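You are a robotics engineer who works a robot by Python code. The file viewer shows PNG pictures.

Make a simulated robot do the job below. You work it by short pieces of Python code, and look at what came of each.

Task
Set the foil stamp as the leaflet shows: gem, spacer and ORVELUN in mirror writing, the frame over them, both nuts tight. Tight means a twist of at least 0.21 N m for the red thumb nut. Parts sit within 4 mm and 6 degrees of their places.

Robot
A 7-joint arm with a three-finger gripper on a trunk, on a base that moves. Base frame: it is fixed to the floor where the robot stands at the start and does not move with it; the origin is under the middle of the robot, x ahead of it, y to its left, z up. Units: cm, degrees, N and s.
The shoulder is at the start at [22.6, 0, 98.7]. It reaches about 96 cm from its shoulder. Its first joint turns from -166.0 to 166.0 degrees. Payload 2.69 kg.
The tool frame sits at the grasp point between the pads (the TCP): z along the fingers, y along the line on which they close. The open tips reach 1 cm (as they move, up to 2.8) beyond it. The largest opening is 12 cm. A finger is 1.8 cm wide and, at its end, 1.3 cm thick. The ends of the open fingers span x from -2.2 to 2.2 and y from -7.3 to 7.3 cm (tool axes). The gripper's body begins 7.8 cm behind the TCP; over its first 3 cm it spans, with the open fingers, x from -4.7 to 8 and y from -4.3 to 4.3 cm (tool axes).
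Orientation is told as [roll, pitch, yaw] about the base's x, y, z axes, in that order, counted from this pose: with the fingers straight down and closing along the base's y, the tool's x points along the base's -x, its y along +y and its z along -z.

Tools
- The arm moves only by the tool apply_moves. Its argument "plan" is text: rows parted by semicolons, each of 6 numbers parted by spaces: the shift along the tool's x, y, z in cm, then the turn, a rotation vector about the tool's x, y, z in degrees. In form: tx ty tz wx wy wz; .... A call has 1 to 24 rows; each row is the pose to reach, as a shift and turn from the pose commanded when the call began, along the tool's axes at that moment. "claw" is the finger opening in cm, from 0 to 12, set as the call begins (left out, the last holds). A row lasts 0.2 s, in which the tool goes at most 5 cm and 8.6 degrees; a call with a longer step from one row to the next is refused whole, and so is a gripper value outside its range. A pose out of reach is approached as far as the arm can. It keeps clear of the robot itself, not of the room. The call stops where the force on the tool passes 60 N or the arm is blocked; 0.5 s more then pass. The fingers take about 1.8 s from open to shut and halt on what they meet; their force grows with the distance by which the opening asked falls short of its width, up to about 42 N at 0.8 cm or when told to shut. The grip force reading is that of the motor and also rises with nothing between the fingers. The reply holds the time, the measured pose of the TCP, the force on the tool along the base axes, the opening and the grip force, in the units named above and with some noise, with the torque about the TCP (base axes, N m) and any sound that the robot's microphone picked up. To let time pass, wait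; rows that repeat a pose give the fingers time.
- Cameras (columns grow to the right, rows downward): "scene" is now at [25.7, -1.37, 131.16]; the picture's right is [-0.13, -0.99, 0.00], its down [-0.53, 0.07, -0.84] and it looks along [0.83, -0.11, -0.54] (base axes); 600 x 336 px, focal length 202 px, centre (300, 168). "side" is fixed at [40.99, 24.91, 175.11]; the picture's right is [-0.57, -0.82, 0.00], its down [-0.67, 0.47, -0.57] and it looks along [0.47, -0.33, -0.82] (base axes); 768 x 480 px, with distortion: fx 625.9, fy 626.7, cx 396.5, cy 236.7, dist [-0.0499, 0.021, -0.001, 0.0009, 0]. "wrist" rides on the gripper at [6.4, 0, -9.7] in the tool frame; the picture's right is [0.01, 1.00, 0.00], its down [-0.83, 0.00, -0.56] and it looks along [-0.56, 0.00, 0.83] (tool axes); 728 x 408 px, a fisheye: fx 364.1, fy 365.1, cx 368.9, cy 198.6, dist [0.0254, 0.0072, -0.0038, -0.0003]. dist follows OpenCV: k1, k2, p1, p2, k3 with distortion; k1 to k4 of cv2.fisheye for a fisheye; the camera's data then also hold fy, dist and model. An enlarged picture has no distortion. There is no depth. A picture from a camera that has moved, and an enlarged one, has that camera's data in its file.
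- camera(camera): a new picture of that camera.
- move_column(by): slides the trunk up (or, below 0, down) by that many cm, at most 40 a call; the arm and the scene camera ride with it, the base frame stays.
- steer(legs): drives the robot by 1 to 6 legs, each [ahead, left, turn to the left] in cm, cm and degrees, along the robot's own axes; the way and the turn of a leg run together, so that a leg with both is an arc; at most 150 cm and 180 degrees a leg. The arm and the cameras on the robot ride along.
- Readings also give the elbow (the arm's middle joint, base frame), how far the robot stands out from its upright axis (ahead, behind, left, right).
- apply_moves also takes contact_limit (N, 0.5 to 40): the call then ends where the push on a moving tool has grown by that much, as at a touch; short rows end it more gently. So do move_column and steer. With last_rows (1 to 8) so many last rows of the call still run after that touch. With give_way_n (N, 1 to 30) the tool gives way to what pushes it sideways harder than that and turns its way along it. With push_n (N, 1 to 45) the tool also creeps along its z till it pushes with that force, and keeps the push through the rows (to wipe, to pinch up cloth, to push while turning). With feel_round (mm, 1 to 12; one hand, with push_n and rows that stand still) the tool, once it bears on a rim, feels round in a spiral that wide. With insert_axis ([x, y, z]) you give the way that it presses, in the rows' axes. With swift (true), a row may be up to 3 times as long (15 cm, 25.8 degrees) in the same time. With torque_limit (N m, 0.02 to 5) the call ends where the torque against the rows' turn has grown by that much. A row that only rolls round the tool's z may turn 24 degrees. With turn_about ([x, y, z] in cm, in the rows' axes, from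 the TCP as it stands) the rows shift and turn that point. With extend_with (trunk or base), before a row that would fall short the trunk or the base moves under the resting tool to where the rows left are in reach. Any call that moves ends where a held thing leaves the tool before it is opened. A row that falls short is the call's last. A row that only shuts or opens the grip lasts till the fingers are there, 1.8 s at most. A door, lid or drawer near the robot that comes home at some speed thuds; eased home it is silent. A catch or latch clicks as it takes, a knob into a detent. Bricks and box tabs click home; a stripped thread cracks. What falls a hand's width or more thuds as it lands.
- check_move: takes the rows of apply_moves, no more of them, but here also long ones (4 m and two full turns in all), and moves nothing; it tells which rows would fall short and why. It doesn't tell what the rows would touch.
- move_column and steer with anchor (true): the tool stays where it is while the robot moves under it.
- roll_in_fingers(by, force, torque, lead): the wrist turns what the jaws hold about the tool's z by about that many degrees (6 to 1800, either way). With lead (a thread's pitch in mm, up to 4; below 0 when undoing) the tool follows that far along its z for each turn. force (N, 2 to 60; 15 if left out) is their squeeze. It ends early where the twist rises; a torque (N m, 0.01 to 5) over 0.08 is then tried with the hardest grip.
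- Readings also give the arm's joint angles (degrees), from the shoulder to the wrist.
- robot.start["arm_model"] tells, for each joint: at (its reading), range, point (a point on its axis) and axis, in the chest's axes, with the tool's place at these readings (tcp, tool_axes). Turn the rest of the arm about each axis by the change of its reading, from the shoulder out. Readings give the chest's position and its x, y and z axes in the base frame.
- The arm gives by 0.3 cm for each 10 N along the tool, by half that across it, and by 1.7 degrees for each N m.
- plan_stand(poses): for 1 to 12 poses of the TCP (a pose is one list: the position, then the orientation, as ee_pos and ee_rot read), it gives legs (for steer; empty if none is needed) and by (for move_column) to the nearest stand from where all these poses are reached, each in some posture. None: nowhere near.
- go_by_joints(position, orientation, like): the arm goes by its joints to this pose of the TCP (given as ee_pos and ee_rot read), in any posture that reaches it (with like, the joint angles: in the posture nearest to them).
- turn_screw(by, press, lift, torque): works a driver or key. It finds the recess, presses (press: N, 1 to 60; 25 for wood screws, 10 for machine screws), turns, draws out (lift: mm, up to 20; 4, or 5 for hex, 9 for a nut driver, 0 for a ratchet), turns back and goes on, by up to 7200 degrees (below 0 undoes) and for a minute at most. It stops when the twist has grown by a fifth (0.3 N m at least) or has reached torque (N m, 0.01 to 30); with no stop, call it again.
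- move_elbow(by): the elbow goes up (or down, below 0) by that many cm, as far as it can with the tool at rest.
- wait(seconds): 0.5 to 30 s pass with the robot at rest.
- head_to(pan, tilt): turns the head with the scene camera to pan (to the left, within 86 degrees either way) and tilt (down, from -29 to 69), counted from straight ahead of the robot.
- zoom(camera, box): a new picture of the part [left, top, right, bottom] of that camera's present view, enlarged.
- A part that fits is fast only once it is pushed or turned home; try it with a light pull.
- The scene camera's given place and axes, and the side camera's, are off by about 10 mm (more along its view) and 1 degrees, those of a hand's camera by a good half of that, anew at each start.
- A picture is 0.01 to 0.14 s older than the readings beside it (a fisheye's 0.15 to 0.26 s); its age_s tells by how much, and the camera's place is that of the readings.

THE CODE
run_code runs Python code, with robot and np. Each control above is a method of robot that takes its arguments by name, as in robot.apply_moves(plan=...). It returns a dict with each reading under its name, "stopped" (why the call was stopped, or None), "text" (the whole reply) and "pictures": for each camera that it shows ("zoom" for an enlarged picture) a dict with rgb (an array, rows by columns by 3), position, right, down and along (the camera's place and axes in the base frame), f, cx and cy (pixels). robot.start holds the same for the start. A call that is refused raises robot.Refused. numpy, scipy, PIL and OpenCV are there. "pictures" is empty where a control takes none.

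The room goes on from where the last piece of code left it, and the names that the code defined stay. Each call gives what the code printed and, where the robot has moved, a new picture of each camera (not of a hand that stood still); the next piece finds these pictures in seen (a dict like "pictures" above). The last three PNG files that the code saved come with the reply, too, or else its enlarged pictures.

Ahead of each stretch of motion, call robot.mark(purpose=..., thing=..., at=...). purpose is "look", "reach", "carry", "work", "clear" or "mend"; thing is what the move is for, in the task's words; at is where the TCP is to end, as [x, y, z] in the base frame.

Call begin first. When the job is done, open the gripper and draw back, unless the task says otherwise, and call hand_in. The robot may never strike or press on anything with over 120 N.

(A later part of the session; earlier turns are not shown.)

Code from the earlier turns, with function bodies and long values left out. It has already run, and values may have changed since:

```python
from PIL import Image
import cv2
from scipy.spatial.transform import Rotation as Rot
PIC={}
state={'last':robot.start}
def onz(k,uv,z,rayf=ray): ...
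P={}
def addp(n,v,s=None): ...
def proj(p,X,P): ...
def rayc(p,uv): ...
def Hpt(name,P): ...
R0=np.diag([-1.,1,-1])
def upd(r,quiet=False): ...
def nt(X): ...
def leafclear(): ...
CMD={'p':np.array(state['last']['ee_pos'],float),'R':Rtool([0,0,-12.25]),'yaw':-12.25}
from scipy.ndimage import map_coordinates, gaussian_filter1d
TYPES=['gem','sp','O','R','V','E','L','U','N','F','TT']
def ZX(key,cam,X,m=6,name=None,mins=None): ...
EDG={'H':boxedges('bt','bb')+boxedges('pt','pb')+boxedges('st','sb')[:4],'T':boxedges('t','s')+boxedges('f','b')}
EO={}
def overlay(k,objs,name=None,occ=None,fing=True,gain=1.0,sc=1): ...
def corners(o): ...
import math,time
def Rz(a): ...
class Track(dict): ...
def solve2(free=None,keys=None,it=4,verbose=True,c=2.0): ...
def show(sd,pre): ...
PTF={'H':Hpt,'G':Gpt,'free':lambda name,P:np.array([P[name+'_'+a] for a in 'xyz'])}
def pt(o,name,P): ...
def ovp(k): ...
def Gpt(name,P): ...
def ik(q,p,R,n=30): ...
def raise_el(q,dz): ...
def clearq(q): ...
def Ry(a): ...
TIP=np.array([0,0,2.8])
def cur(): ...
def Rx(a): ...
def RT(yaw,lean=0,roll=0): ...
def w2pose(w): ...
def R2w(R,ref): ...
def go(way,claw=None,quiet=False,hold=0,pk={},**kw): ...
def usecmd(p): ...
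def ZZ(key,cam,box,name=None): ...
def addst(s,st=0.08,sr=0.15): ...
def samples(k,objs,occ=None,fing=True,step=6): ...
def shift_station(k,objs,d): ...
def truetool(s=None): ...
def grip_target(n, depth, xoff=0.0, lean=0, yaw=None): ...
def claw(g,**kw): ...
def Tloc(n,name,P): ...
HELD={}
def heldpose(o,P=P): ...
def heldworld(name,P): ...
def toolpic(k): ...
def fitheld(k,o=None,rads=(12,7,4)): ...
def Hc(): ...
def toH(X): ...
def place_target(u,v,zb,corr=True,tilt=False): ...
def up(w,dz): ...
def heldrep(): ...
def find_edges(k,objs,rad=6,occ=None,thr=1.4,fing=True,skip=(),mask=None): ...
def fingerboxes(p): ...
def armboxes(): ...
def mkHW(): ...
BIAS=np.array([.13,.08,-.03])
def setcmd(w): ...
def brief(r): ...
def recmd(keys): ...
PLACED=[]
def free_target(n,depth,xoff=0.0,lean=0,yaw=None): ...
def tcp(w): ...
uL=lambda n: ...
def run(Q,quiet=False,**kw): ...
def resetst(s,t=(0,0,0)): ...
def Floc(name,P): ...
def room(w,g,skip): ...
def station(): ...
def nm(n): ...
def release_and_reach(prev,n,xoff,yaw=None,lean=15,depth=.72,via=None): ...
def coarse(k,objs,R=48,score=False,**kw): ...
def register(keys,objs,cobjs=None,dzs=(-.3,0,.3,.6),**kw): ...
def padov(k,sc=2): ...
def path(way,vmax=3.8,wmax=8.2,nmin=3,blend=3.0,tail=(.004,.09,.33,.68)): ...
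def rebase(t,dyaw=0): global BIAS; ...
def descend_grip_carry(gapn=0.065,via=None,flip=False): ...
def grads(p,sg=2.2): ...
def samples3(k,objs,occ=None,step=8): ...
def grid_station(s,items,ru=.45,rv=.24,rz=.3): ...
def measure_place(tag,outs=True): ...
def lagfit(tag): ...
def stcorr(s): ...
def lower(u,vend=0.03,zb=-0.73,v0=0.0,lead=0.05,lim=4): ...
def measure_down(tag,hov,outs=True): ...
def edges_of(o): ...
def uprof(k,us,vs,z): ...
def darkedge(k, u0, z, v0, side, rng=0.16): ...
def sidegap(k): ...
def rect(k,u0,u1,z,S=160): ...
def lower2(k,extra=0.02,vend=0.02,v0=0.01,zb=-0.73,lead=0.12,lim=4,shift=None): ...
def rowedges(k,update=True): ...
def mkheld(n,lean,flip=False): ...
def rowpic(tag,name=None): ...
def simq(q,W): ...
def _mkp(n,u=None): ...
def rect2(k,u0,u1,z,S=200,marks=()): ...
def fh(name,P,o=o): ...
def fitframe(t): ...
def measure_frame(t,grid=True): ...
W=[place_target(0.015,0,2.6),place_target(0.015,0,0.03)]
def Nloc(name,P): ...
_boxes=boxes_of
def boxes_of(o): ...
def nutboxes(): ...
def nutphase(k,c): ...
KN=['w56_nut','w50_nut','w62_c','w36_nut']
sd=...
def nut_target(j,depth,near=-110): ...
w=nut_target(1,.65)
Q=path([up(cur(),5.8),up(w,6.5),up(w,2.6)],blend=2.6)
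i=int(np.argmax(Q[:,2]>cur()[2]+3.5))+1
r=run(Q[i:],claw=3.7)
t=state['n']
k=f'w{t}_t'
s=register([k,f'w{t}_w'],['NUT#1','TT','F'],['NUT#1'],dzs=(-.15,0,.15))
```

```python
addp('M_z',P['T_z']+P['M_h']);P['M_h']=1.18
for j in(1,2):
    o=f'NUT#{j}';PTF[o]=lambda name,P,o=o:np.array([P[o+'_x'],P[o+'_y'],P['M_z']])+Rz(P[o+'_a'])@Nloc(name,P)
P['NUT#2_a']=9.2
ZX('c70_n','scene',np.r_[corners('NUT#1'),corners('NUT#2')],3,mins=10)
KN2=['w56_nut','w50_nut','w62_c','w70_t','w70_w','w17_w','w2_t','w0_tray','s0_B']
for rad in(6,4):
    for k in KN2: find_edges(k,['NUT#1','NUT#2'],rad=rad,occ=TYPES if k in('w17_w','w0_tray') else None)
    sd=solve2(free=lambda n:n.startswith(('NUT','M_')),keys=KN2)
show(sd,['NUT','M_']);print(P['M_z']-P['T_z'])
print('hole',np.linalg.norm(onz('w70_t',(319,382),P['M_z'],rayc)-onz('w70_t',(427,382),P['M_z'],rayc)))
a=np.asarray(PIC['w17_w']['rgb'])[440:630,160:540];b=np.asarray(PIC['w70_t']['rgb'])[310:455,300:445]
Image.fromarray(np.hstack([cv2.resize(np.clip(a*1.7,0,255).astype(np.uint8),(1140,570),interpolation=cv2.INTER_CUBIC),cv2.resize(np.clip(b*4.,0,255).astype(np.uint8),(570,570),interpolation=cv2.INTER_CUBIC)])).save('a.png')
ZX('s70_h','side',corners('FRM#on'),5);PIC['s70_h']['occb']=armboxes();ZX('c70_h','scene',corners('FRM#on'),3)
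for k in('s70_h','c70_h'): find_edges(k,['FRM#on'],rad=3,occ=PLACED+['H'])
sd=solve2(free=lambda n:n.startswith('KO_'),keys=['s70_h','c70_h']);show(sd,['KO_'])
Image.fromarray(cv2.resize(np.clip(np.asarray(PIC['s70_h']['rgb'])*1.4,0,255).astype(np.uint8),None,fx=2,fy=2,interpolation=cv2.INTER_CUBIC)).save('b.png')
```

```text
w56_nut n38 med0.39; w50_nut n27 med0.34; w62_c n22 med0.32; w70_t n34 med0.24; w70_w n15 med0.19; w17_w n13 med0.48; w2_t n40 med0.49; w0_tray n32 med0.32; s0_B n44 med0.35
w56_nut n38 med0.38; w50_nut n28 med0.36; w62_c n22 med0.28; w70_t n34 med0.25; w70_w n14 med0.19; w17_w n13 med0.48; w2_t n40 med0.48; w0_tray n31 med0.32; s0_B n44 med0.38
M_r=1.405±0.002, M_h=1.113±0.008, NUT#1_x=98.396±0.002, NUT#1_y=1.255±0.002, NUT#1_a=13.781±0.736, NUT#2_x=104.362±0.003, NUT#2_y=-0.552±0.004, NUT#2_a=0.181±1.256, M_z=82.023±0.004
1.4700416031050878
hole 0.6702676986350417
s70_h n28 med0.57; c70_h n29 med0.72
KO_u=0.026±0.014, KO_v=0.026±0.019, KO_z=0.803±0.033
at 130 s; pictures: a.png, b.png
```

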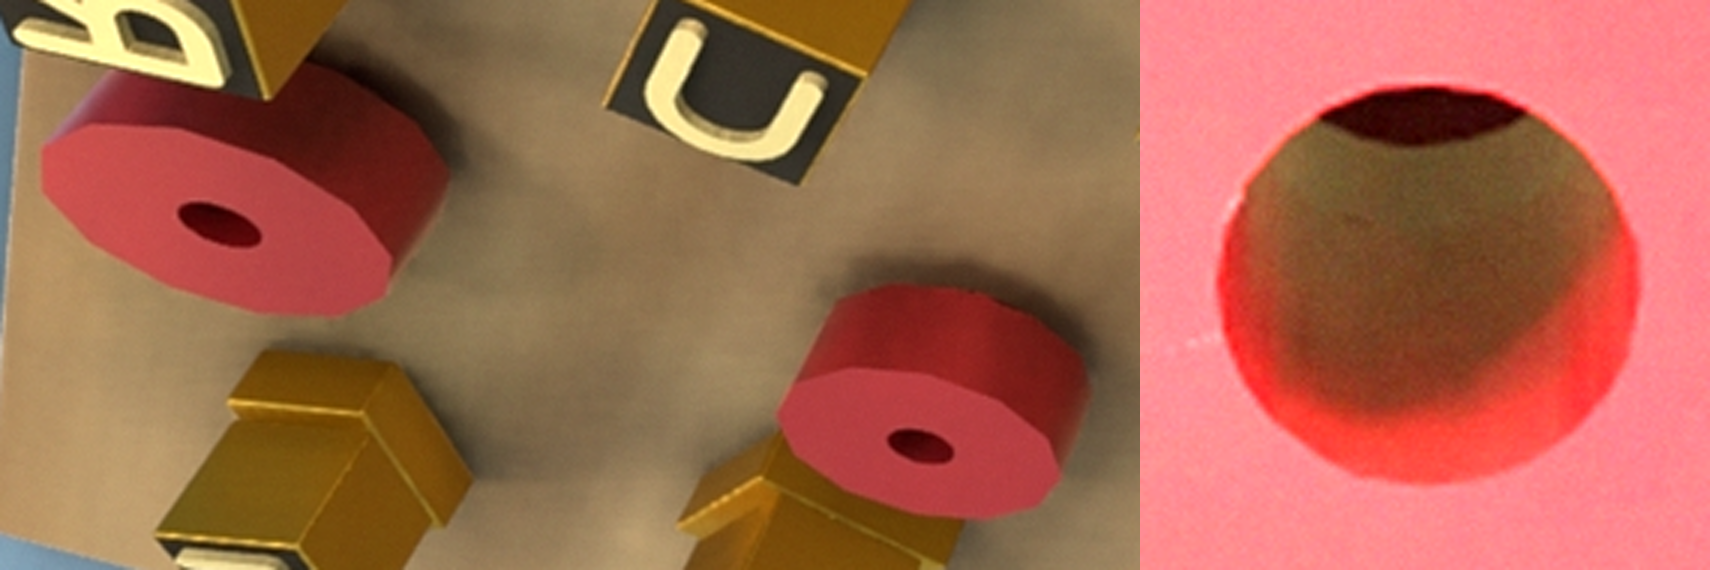

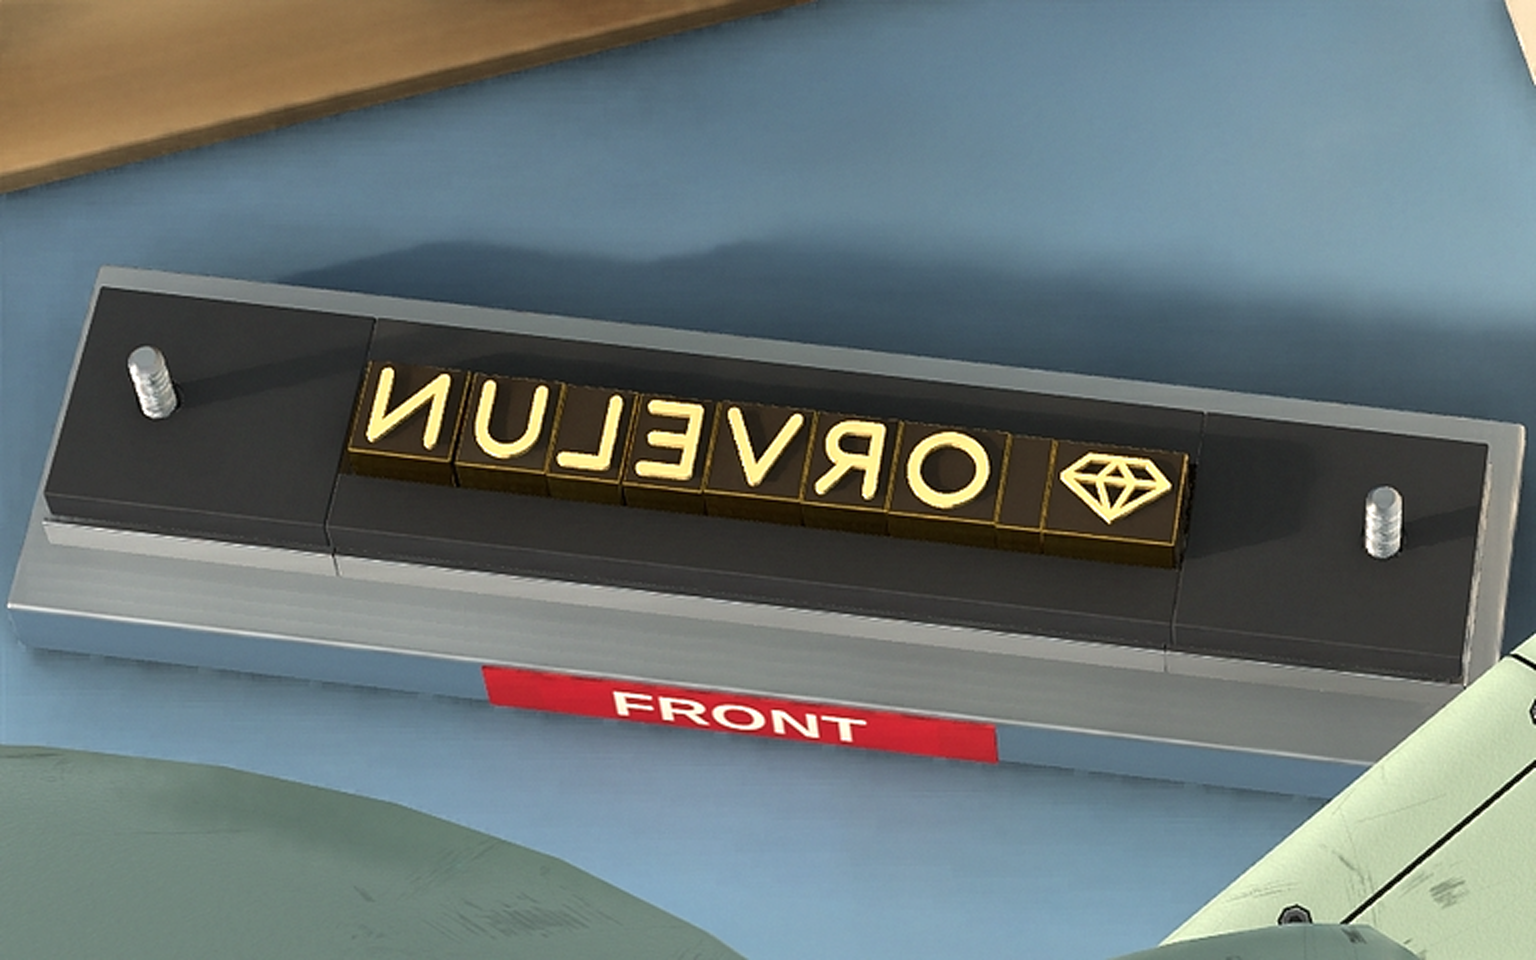

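```python
NH=1.47
def pick_nut(j,stud,yaw_place):
    dt,dr=stcorr(station());w=nut_target(j,.62,CMD['yaw']);w[:3]-=dt;w[3:6]=R2w(Rot.from_rotvec(-dr*.5,degrees=True).as_matrix()@RT(w[3]),w[3])
    r=go([up(w,1.4),w],pk=dict(vmax=.9,blend=.7,tail=(.3,.7)),contact_limit=6,quiet=True)
    if r['stopped']: brief(r);return
    station();r=claw(2.3)
    if not(2.55<r['finger_gap']<2.9 and r['finger_force']>5): print('bad grip');return
    o=f'NUT#h{j}';pT,R=truetool();tt=R.T@(pt(f'NUT#{j}','t_C',P)-pT);tt[1]=0
    HELD[o]=dict(R=R0.copy(),n='NUT',c=np.array([0,0,NH]))
    for i in range(3): addp(f'{o}_t{i}',tt[i],[.1,.1,.05][i]);addp(f'{o}_r{i}',0,[.4,.4,5][i])
    def f(name,P,o=o):
        t,R=heldpose(o,P);return t+R@Nloc(name,P)
    PTF[o]=f;state['held']=o
    w=stud_target(stud,0.55,yaw_place,stcorr('Q66')[0])
    robot.mark(purpose='carry',thing='red thumb nut',at=tcp(up(w,-.8)))
    r=go([up(cur(),6.8),up(w,2.0),w],pk=dict(vmax=2.8,blend=1.6))
    if not r['stopped']: measure_nut(state['n'],stud)
def stud_target(stud,dz,yaw,corr=None,off=(0,0)):
    t,_=heldpose(state['held']);R=RT(yaw);p=Hpt('ut_'+stud,P)+Rz(P['H_a'])@[off[0],off[1],dz+NH]-R@t
    if corr is None:
        dt,dr=stcorr(station());p=p-dt;R=Rot.from_rotvec(-dr*[1,1,0],degrees=True).as_matrix()@R
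    else: p=p-corr
    return np.r_[p+R@TIP,R2w(R,yaw)]
def mkHWn():
    s=station();o=state['held'];pc,Rc=CMD['p'].copy(),CMD['R'].copy();nm_='NUT#w'+s
    def f(name,P): return pc+np.array([P[f'{s}_t{i}'] for i in range(3)])+Rot.from_rotvec([P[f'{s}_r{i}'] for i in range(3)],degrees=True).as_matrix()@Rc@pt(o,name,P)
    PTF[nm_]=f;return nm_
def measure_nut(t,stud,refit=True,rz=.2):
    o=state['held'];s=station();hw=mkHWn();kg,ka,kb,ks,kc=f'w{t}_g',f'w{t}_a',f'w{t}_b',f's{t}_g',f'c{t}_g'
    ZZ(kg,'wrist',[300,80,440,220]);ZZ(ka,'wrist',[250,10,490,150]);ZZ(kb,'wrist',[270,170,460,380])
    X=np.r_[corners(hw),[Hpt(f'pt_{a}{stud}',P) for a in 'BF']];ZX(ks,'side',X,6,mins=25);ZX(kc,'scene',X,3,mins=12)
    for k in(ks,kc): PIC[k]['occb']=armboxes()
    kk=toolpic(kg)
    for k in EO:
        if k.endswith('@'): EO[k]=[e for e in EO[k] if e[0]!=o]
    for rad in(16,9,5,3):
        find_edges(kk,[o],rad=rad);sd=solve2(free=lambda n:n.startswith(o+'_'),keys=[kk],it=3,verbose=False,c=max(2,rad/2))
    W=['H','FRM#on']+PLACED
    grid_station(s,[(ka,W,[hw],-1,1),(kb,W,[hw],-1,1),(ks,[hw],W,1,2),(kc,[hw],W,1,1.5)],ru=.24,rv=.24,rz=rz)
    for rad in(6,4):
        for k in(ka,kb): find_edges(k,W,rad=rad,occ=[hw])
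        for k in(ks,kc): find_edges(k,[hw],rad=3,occ=W)
        sd=solve2(free=lambda n:n.startswith((s+'_',o+'_')),keys=[ka,kb,ks,kc,kk],it=3,verbose=rad==4)
    show(sd,[s+'_',o+'_']);print('nut top rel. stud top',toH(pt(hw,'t_C',P))[0]-toH(Hpt('ut_'+stud,P))[0])
    Image.fromarray(np.hstack([overlay(k,W+[hw],gain=1.4) for k in(ka,kb)])).save('a.png')
    Image.fromarray(np.hstack([overlay(kk,[o],gain=1.3)[:720],overlay(ks,W+[hw],gain=1.4,sc=1.5)[:,150:1000]])).save('b.png')
pick_nut(1,'L',-120)
```

```text
t 132.2 ee [98.37, 1.34, 83.81] [0.1, 0.1, -106.2] err [-0.2  -0.12  0.11] F [0.3, 0.6, -0.1] M [0.0, 0.0, 0.0] gap 2.68 gf 15.8
  q [82.7, 98.5, -82.6, 112.3, -79.3, 93.4, -55.6] el [63.17, -6.56, 104.29] {'upper': 21.5, 'fore': 10.9, 'hand': 17.1} {'mean force': [0.13, -0.46, 0.1]}
t 134.8 ee [92.7, 13.25, 88.63] [-0.3, 0.1, -119.8] err [-0.09 -0.12  0.13] F [0.3, -0.5, -0.6] M [0.01, 0.02, 0.03] gap 2.68 gf 15.8
  q [85.0, 106.1, -73.2, 130.7, -66.6, 91.8, -24.1] el [61.79, -5.44, 109.78] {'upper': 25.5, 'fore': 20.1, 'hand': 25.9} {}
w73_a n41 med0.83; w73_b n104 med0.92; s73_g n5 med1.26; c73_g n4 med1.32; w73_g@ n24 med0.50
NUT#h1_t0=0.012±0.004, NUT#h1_r0=0.390±0.227, NUT#h1_t1=-0.022±0.003, NUT#h1_r1=-0.072±0.164, NUT#h1_t2=1.745±0.011, NUT#h1_r2=0.566±0.770, Q73_t0=-0.094±0.009, Q73_r0=0.201±0.064, Q73_t1=-0.104±0.007, Q73_r1=0.129±0.085, Q73_t2=0.212±0.013, Q73_r2=0.235±0.022
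nut top rel. stud top [-0.044 -0.082  2.297]
at 135 s; pictures: scene, wrist, side, a.png, b.png
```

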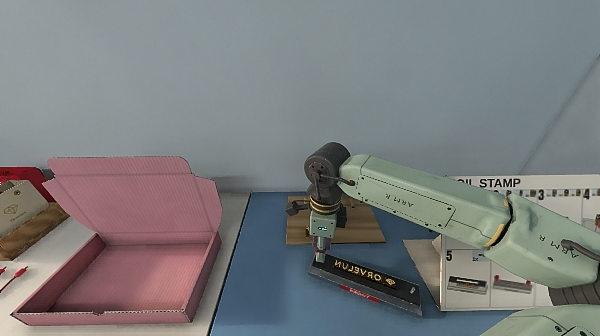

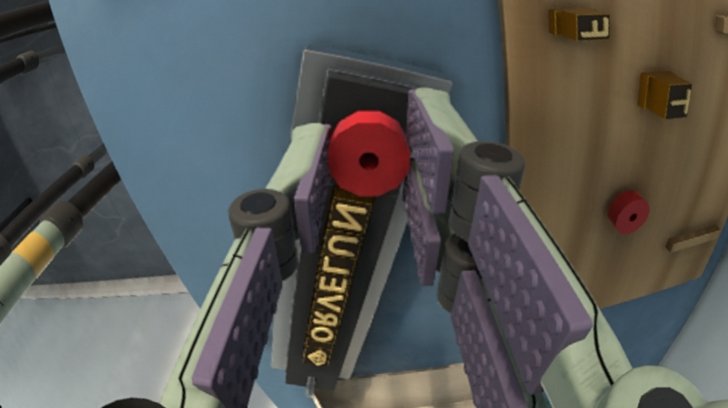

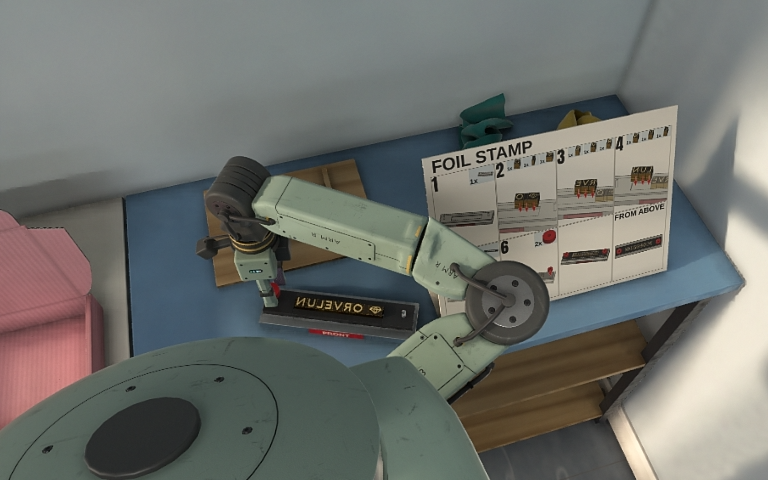

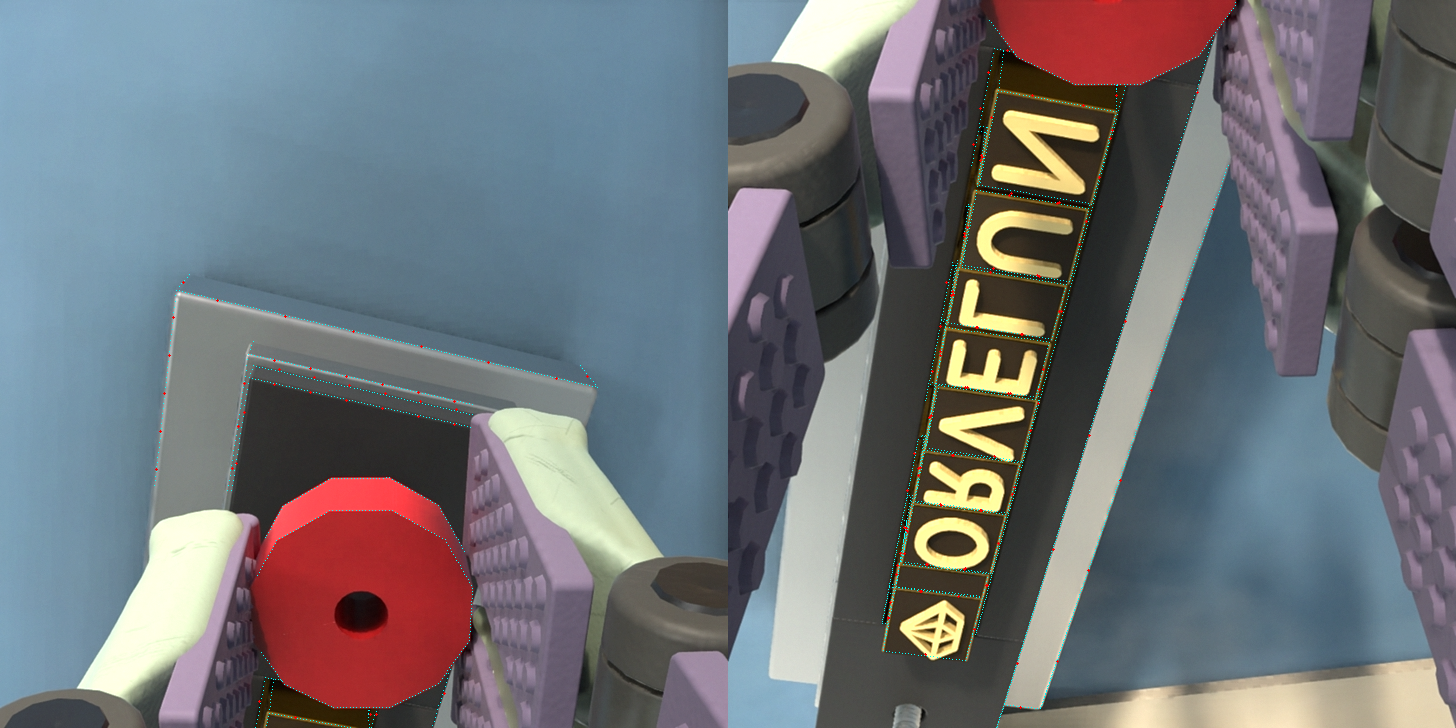

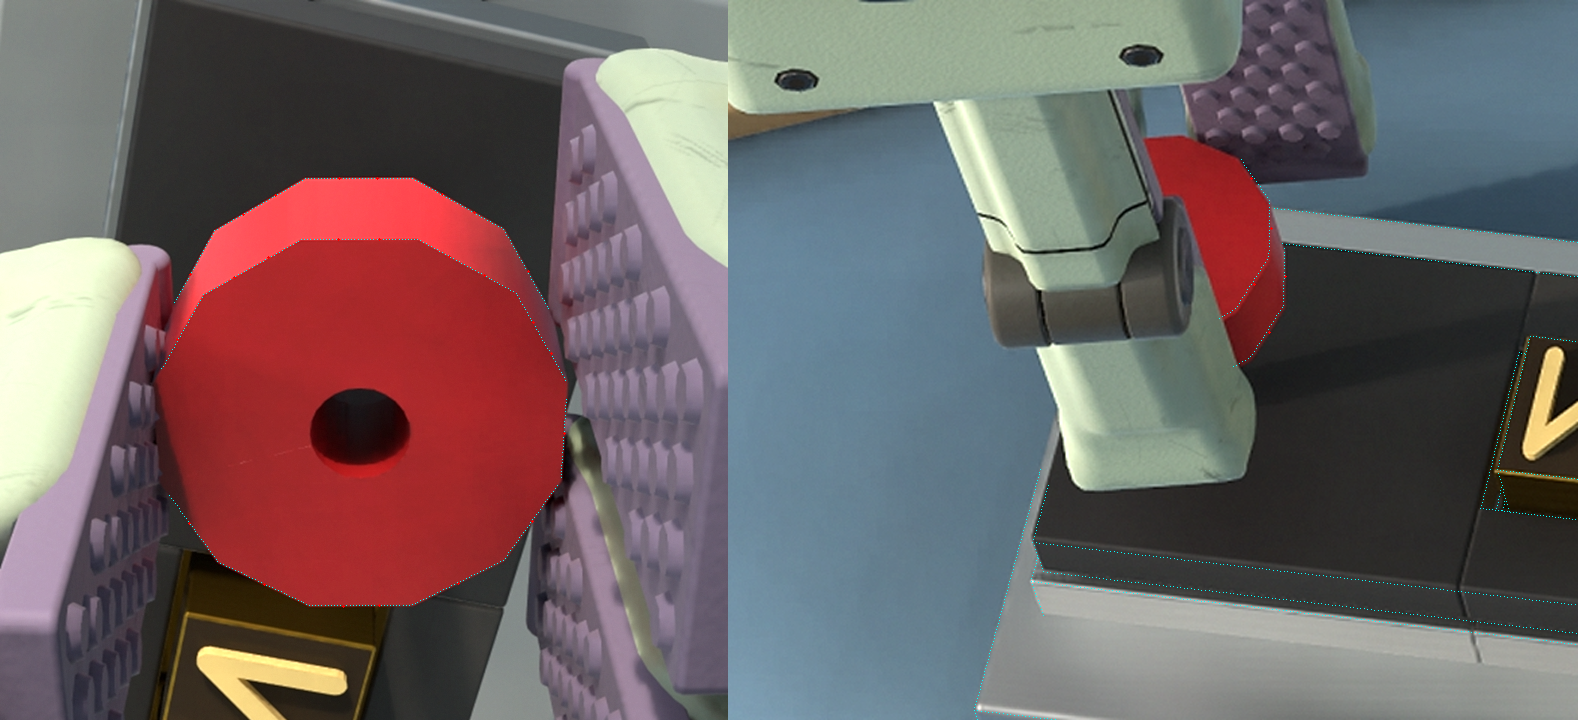

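```python
def nut_target(j,depth,near=-110):
    o=f'NUT#{j}';yaw=P[o+'_a']+30*round((near-P[o+'_a'])/30)
    return np.array([P[o+'_x'],P[o+'_y'],P['M_z']-depth,yaw,0,0])
W=[stud_target('L',0.35,-120),stud_target('L',-1.0,-120)];print(cur(),W)
r=go(W,pk=dict(vmax=.2,blend=.1,tail=(.3,.7)),contact_limit=3)
measure_nut(state['n'],'L',rz=.4)
```

```text
[  92.657   13.289   85.734 -120.      -0.       0.   ] [array([  92.691,   13.197,   85.257, -120.   ,    0.11 ,   -0.212]), array([  92.691,   13.197,   83.907, -120.   ,    0.11 ,   -0.212])]
t 137.4 ee [92.57, 13.13, 86.78] [0.2, 0.3, -119.8] err [-0.24 -0.16  0.1 ] F [-0.4, 1.1, 0.0] M [0.03, 0.05, 0.0] gap 2.68 gf 14.8
  q [85.2, 104.9, -75.5, 132.1, -69.4, 90.2, -23.8] el [61.64, -5.55, 109.05] {'upper': 25.1, 'fore': 19.5, 'hand': 25.8} {}
w74_a n37 med0.77; w74_b n104 med0.66; s74_g n5 med1.01; c74_g n4 med0.73; w74_g@ n24 med0.32
NUT#h1_t0=0.033±0.004, NUT#h1_r0=0.349±0.224, NUT#h1_t1=-0.022±0.003, NUT#h1_r1=0.044±0.162, NUT#h1_t2=1.731±0.010, NUT#h1_r2=1.234±0.761, Q74_t0=-0.102±0.005, Q74_r0=0.320±0.051, Q74_t1=-0.146±0.005, Q74_r1=0.041±0.058, Q74_t2=0.131±0.010, Q74_r2=0.244±0.020
nut top rel. stud top [0.012 0.017 0.403]
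at 137 s; pictures: scene, wrist, side, a.png, b.png
```

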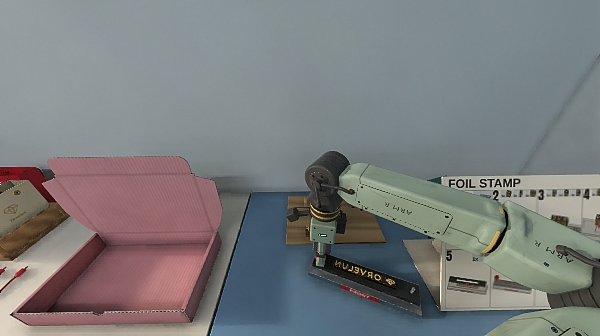

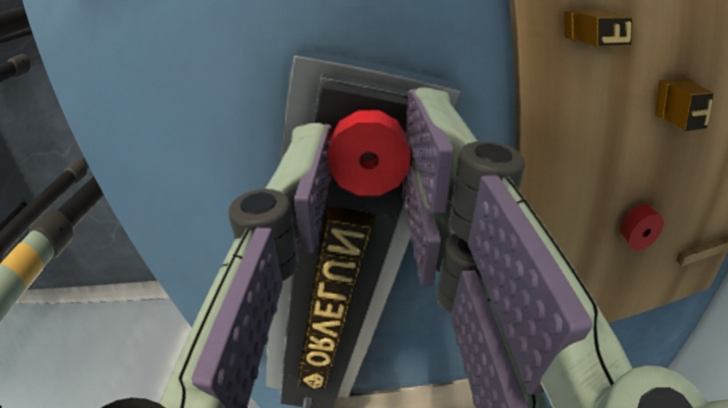

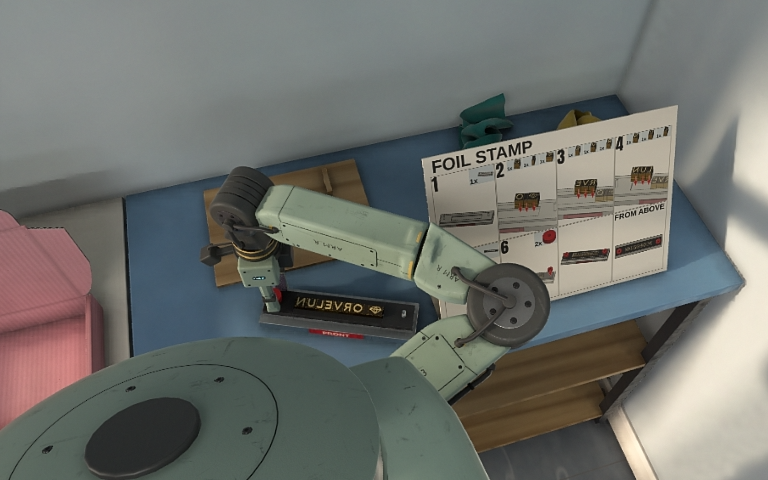

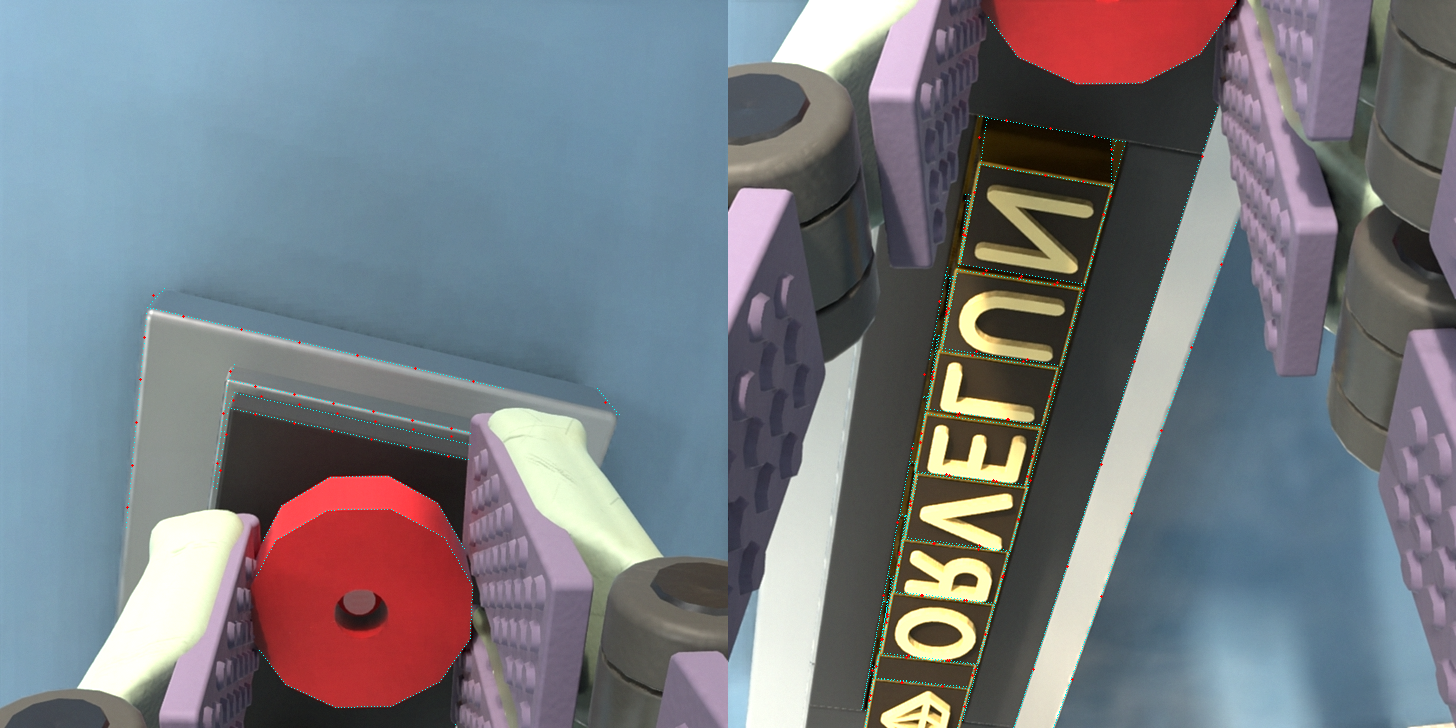

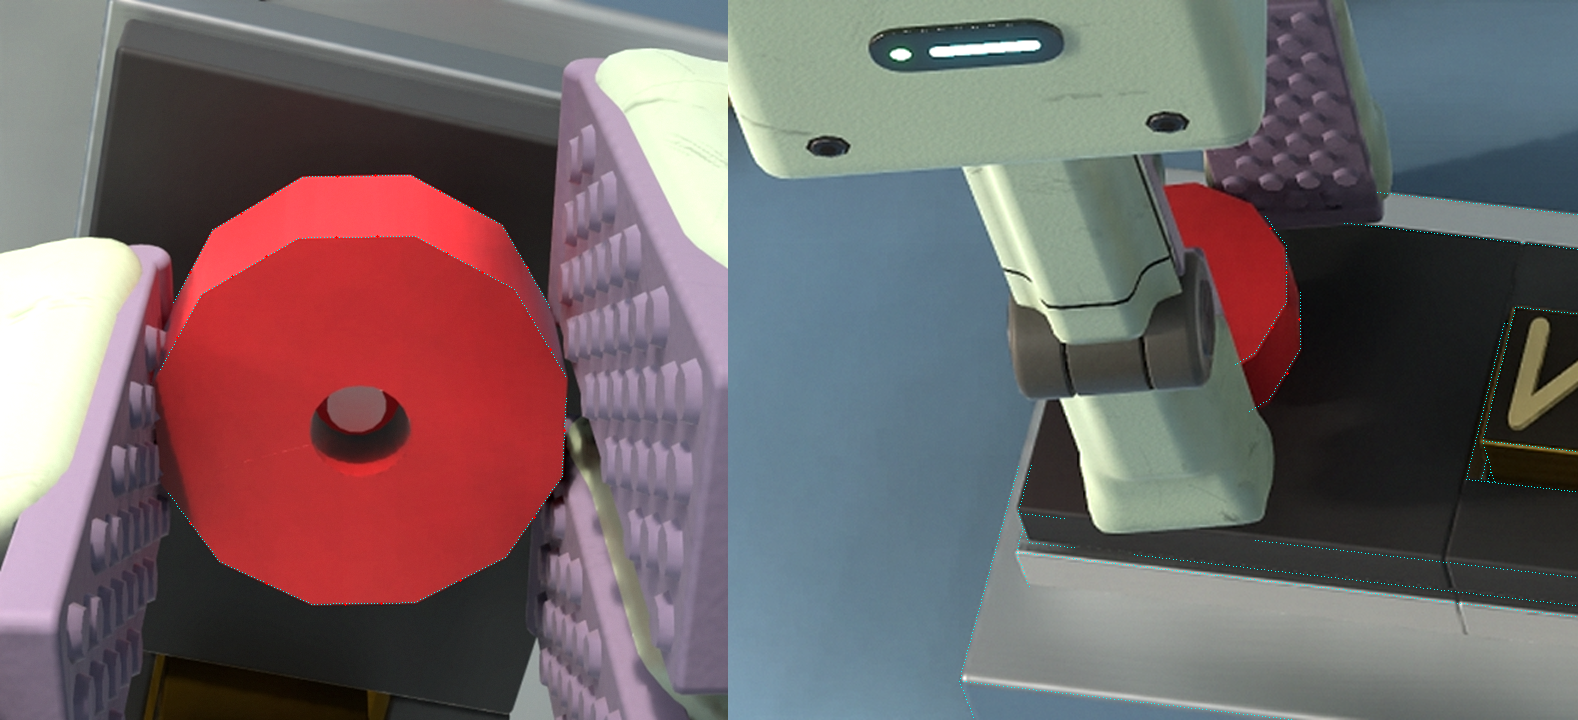

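```python
r=go([up(cur(),-0.5)],pk=dict(vmax=.12,tail=(.5,)),contact_limit=3)
measure_nut(state['n'],'L',rz=.4)
```

```text
STOPPED: stopped in row 2: the force on the tool changed by as much as was asked; the commanded pos | rows 6
t 138.4 ee [92.57, 13.13, 86.78] [0.1, 0.2, -119.9] err [-0.24 -0.16  0.1 ] F [-0.6, -0.1, 0.6] M [-0.01, 0.02, -0.06] gap 2.68 gf 14.5
  q [85.2, 104.9, -75.5, 132.1, -69.4, 90.2, -23.7] el [61.64, -5.55, 109.05] {'upper': 25.1, 'fore': 19.5, 'hand': 25.8} {}
w75_a n37 med0.84; w75_b n105 med0.72; s75_g n5 med0.37; c75_g n4 med0.20; w75_g@ n24 med0.25
NUT#h1_t0=0.044±0.004, NUT#h1_r0=-0.064±0.224, NUT#h1_t1=-0.010±0.003, NUT#h1_r1=-0.061±0.161, NUT#h1_t2=1.741±0.010, NUT#h1_r2=2.410±0.757, Q75_t0=-0.130±0.005, Q75_r0=0.415±0.050, Q75_t1=-0.129±0.005, Q75_r1=0.013±0.057, Q75_t2=0.098±0.009, Q75_r2=0.222±0.020
nut top rel. stud top [ 0.002 -0.007  0.361]
at 138 s; pictures: scene, wrist, side, a.png, b.png
```

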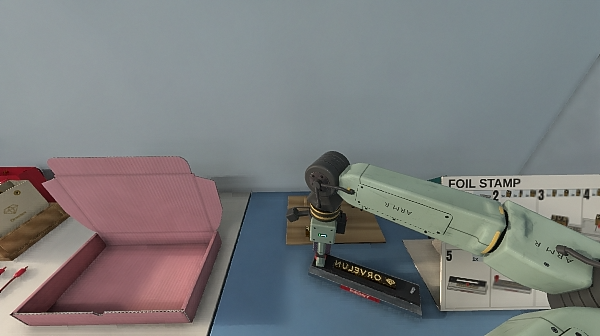

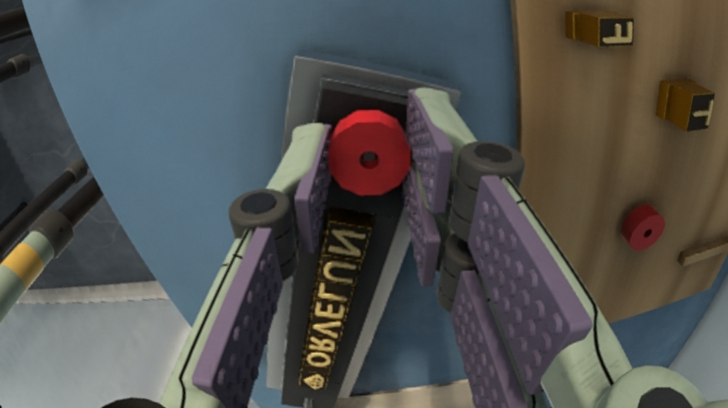

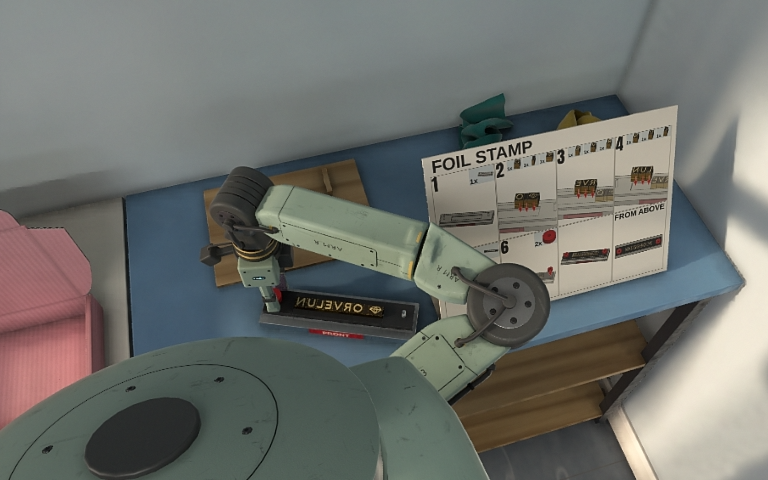

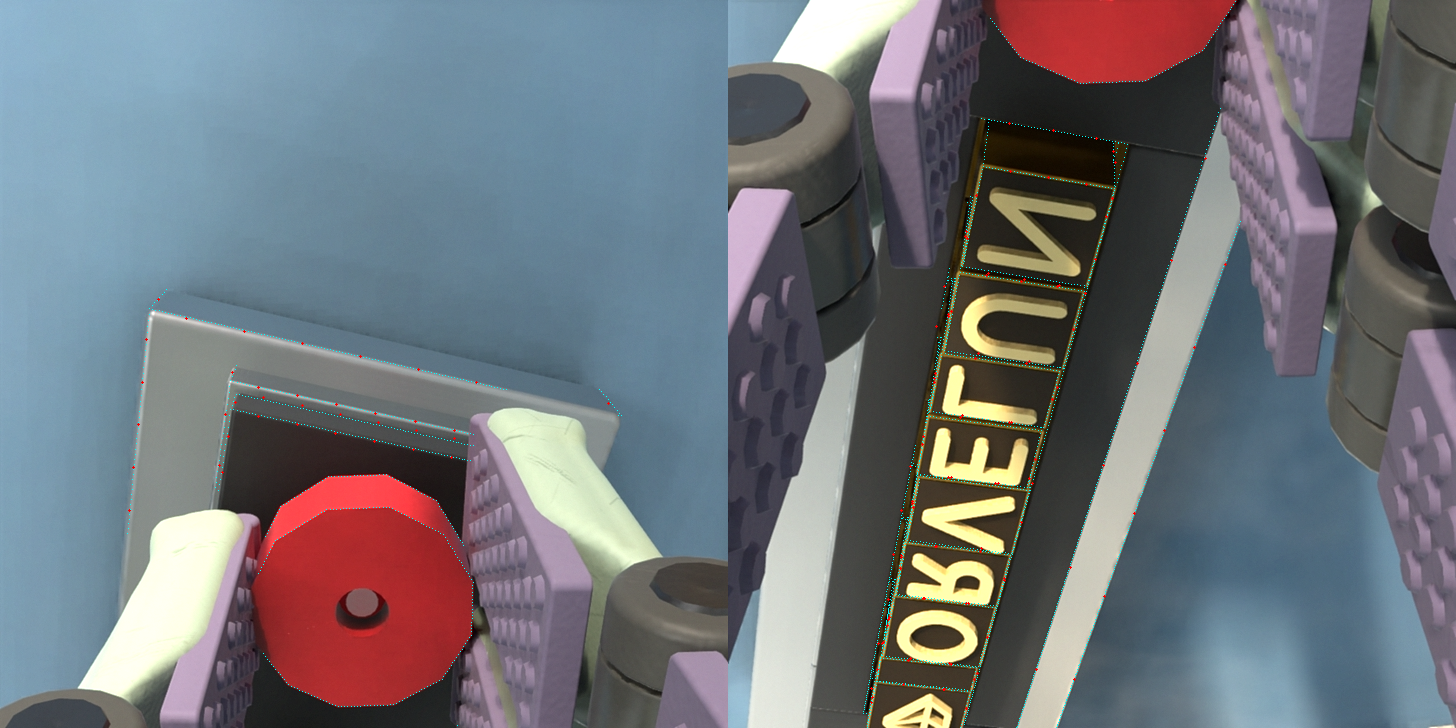

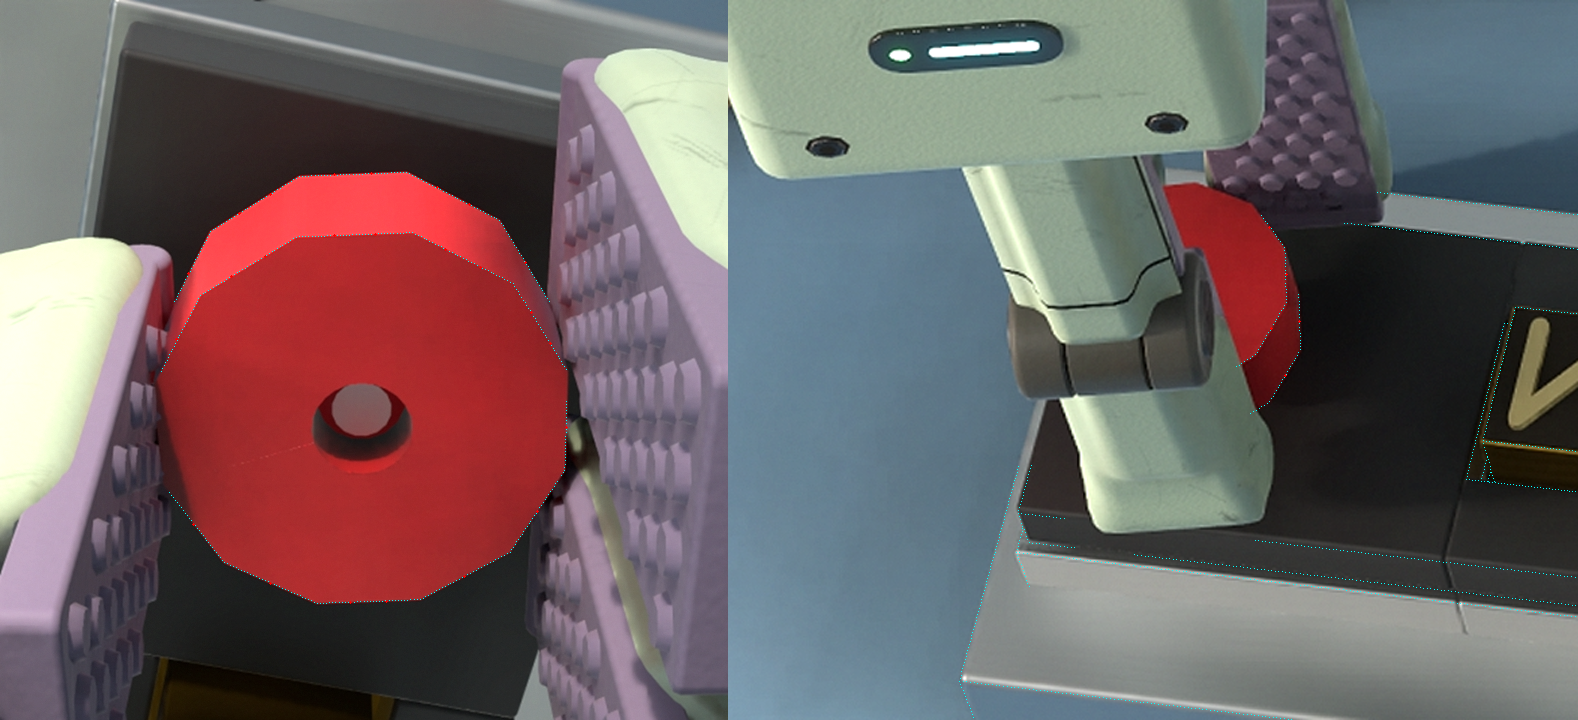

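```python
import inspect
print(cur(), CMD, BIAS)
print(state['last']['text'])
```

```text
[  92.691   13.197   83.907 -120.       0.11    -0.212] {'p': array([92.685, 13.207, 86.707]), 'R': array([[ 0.5  ,  0.866,  0.002],
       [ 0.866, -0.5  , -0.004],
       [-0.002,  0.004, -1.   ]]), 'yaw': np.float64(-119.99979672493775), 'lean': np.float64(0.10971058953959226), 'roll': np.float64(-0.2123183606839387)} [ 0.13  0.08 -0.03]
t: 138.4
ee_pos: [92.57, 13.13, 86.78]
ee_rot: [0.1, 0.2, -119.9]
contact_force: [-0.6, -0.1, 0.6]
moment: [-0.01, 0.02, -0.06]
finger_gap: 2.68
finger_force: 14.5
joint angles: [85.2, 104.9, -75.5, 132.1, -69.4, 90.2, -23.7]
elbow: [61.64, -5.55, 109.05]
joints allow a turn about the tool's z of: [50.0, -150.0]
trunk travel left (down, up): [-56.5, 4.8]
robot x, y, heading: [40.41, 33.96, -12.4]
stands out: [60.2, 30.6, 30.6, 41.6]
chest position: [53.01, 31.2, 98.68]
chest axes: [[0.9768, -0.214, 0.0], [0.214, 0.9768, 0.0], [0.0, 0.0, 1.0]]
head pan, tilt: [-7.7, 32.6]
stopped in row 2: the force on the tool changed by as much as was asked; the commanded pose now lies on the row's line, as far along as the tool got
at 138 s; pictures: none, as the robot has not moved
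```

```python
am=robot.start['arm_model']
print(am if not isinstance(am,dict) else {k:(v if k!='joints' else [(j['at'],j['range']) for j in v]) for k,v in am.items()})
for o in PLACED:
    c=toH(corners(o));print(o,c.min(0).round(2),c.max(0).round(2))
pT,R=truetool();print(toH(pT+R@TIP),toH(Hpt('ut_L',P)),toH(Hpt('ut_R',P)))
```

```text
{'at': [37.23, 117.99, -59.34, 110.03, -51.94, 105.18, -94.15], 'range': [[-164.0, 164.0], [-66.0, 124.0], [-147.0, 147.0], [2.0, 147.0], [-164.0, 164.0], [-115.0, 115.0], [-172.0, 172.0]], 'point': [[10.0, 0.0, 10.0], [10.0, 0.0, 0.0], [17.59, -5.77, 5.07], [36.47, -16.31, 18.49], [40.0, -5.99, 23.61], [41.69, 17.58, 30.03], [41.7, 17.58, 23.03]], 'axis': [[0.0, 0.0, -1.0], [-0.605, -0.7962, 0.0], [0.703, -0.5343, 0.4694], [-0.63, -0.1617, 0.7596], [0.0692, 0.9625, 0.2623], [-0.9974, 0.0718, -0.0003], [0.0003, 0.0005, -1.0]], 'slides': [False, False, False, False, False, False, False], 'tcp': [41.7, 17.59, 6.49], 'tool_axes': [[-1.0, -0.0005, -0.0003], [-0.0005, 1.0, 0.0005], [0.0003, 0.0005, -1.0]]}
gem#p [ 5.   -1.2  -0.75] [7.26 1.18 1.51]
sp#p [ 4.18 -1.21 -0.75] [4.99 1.18 1.51]
O#p [ 2.3  -1.18 -0.75] [4.16 1.2  1.51]
R#p [ 0.79 -1.17 -0.75] [2.27 1.22 1.51]
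V#p [-0.9  -1.16 -0.75] [0.75 1.22 1.51]
E#p [-2.33 -1.23 -0.75] [-0.93  1.17  1.51]
L#p [-3.65 -1.21 -0.75] [-2.39  1.17  1.51]
U#p [-5.27 -1.18 -0.75] [-3.71  1.21  1.51]
N#p [-7.11 -1.16 -0.75] [-5.36  1.22  1.51]
[[-10.772   0.011   1.705]] [[-10.81   -0.      2.403]] [[10.81   0.     2.403]]
at 138 s; pictures: none, as the robot has not moved
```

```python
def nutbox(stud):
    c=Hpt('ut_'+stud,P);return np.array([c+[a,b,z] for a in(-1.6,1.6) for b in(-1.6,1.6) for z in(-1.7,.5)])
def nutpics(tag,stud):
    ks=[]
    for cam,m,mn in(('side',6,25),('scene',3,12),('wrist',15,45)):
        k=f'{cam}_{tag}';ZX(k,cam,nutbox(stud),m,mins=mn);ks.append(k)
    return ks
def strip(keys,name,h=480,gain=1.3):
    ims=[]
    for k in keys:
        im=Image.fromarray(np.clip(PIC[k]['rgb']*gain,0,255).astype(np.uint8));ims.append(np.array(im.resize((int(im.width*h/im.height),h),Image.LANCZOS)))
    Image.fromarray(np.hstack(ims)).save(name)
k0=nutpics('L0','L')
B0=np.array(state['last']['ee_pos'])-CMD['p']
robot.mark(purpose='work',thing='red thumb nut',at=[92.6,13.1,86.7])
r=robot.roll_in_fingers(by=360,force=15,torque=0.28,lead=0.4);upd(r)
def resync(r):
    w=cur();yaw=r['ee_rot'][2];yaw+=360*round((-70-yaw)/360)
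    R=CMD['R']@Rot.from_euler('z',-(yaw-w[3]),degrees=True).as_matrix();p=np.array(r['ee_pos'])-B0
    setcmd(np.r_[p+R@TIP,R2w(R,yaw)]);print('cmd',cur())
resync(r)
k1=nutpics('L1','L');strip(k0,'a.png');strip(k1,'b.png')
```

```text
t: 161.6
ee_pos: [92.6, 13.19, 86.73]
ee_rot: [-0.3, -0.7, -120.0]
contact_force: [0.1, 0.0, 0.4]
mean force: [-0.28, 0.06, 0.2]
moment: [0.04, -0.02, -0.01]
finger_gap: 4.04
finger_force: 0.0
joint angles: [80.4, 92.1, -70.1, 131.8, -74.9, 103.8, -18.9]
elbow: [64.36, -6.62, 101.18]
trunk travel left (down, up): [-56.4, 4.9]
robot x, y, heading: [40.41, 33.96, -12.4]
stands out: [60.4, 30.6, 30.6, 41.6]
chest position: [53.07, 31.19, 98.69]
chest axes: [[0.9768, -0.214, 0.0], [0.214, 0.9768, 0.0], [0.0, 0.0, 1.0]]
head pan, tilt: [-7.7, 32.6]
fingers rolled: 360.0
strokes: 5
cmd [  92.721   13.257   83.857 -120.       0.11    -0.212]
at 162 s; pictures: scene, wrist, side
```

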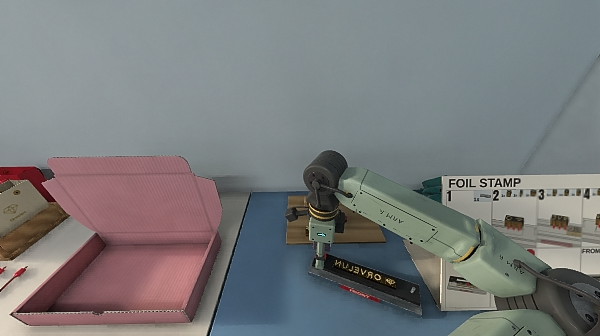

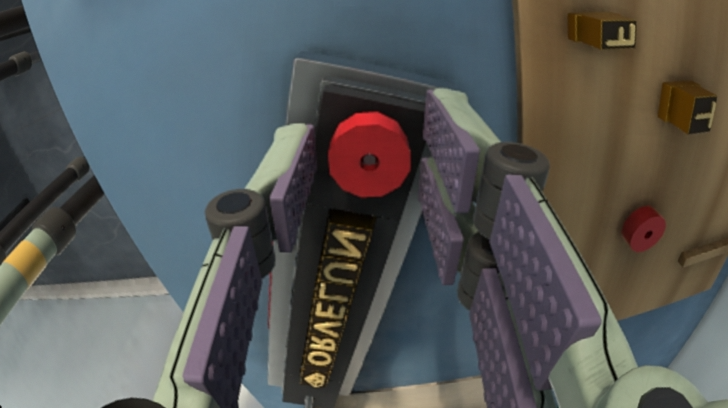

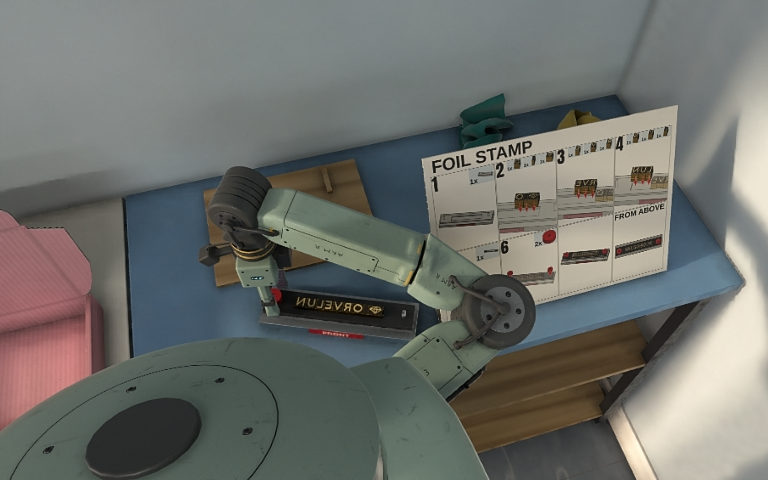

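```python
print(leafclear());strip(k0,'a1.png');strip(k1,'b1.png')
import os;print(os.getcwd())
```

```text
{'upper': 18.6, 'fore': 15.9, 'hand': 26.0}
/workdir/runs/start0
at 162 s; pictures: none, as the robot has not moved
```

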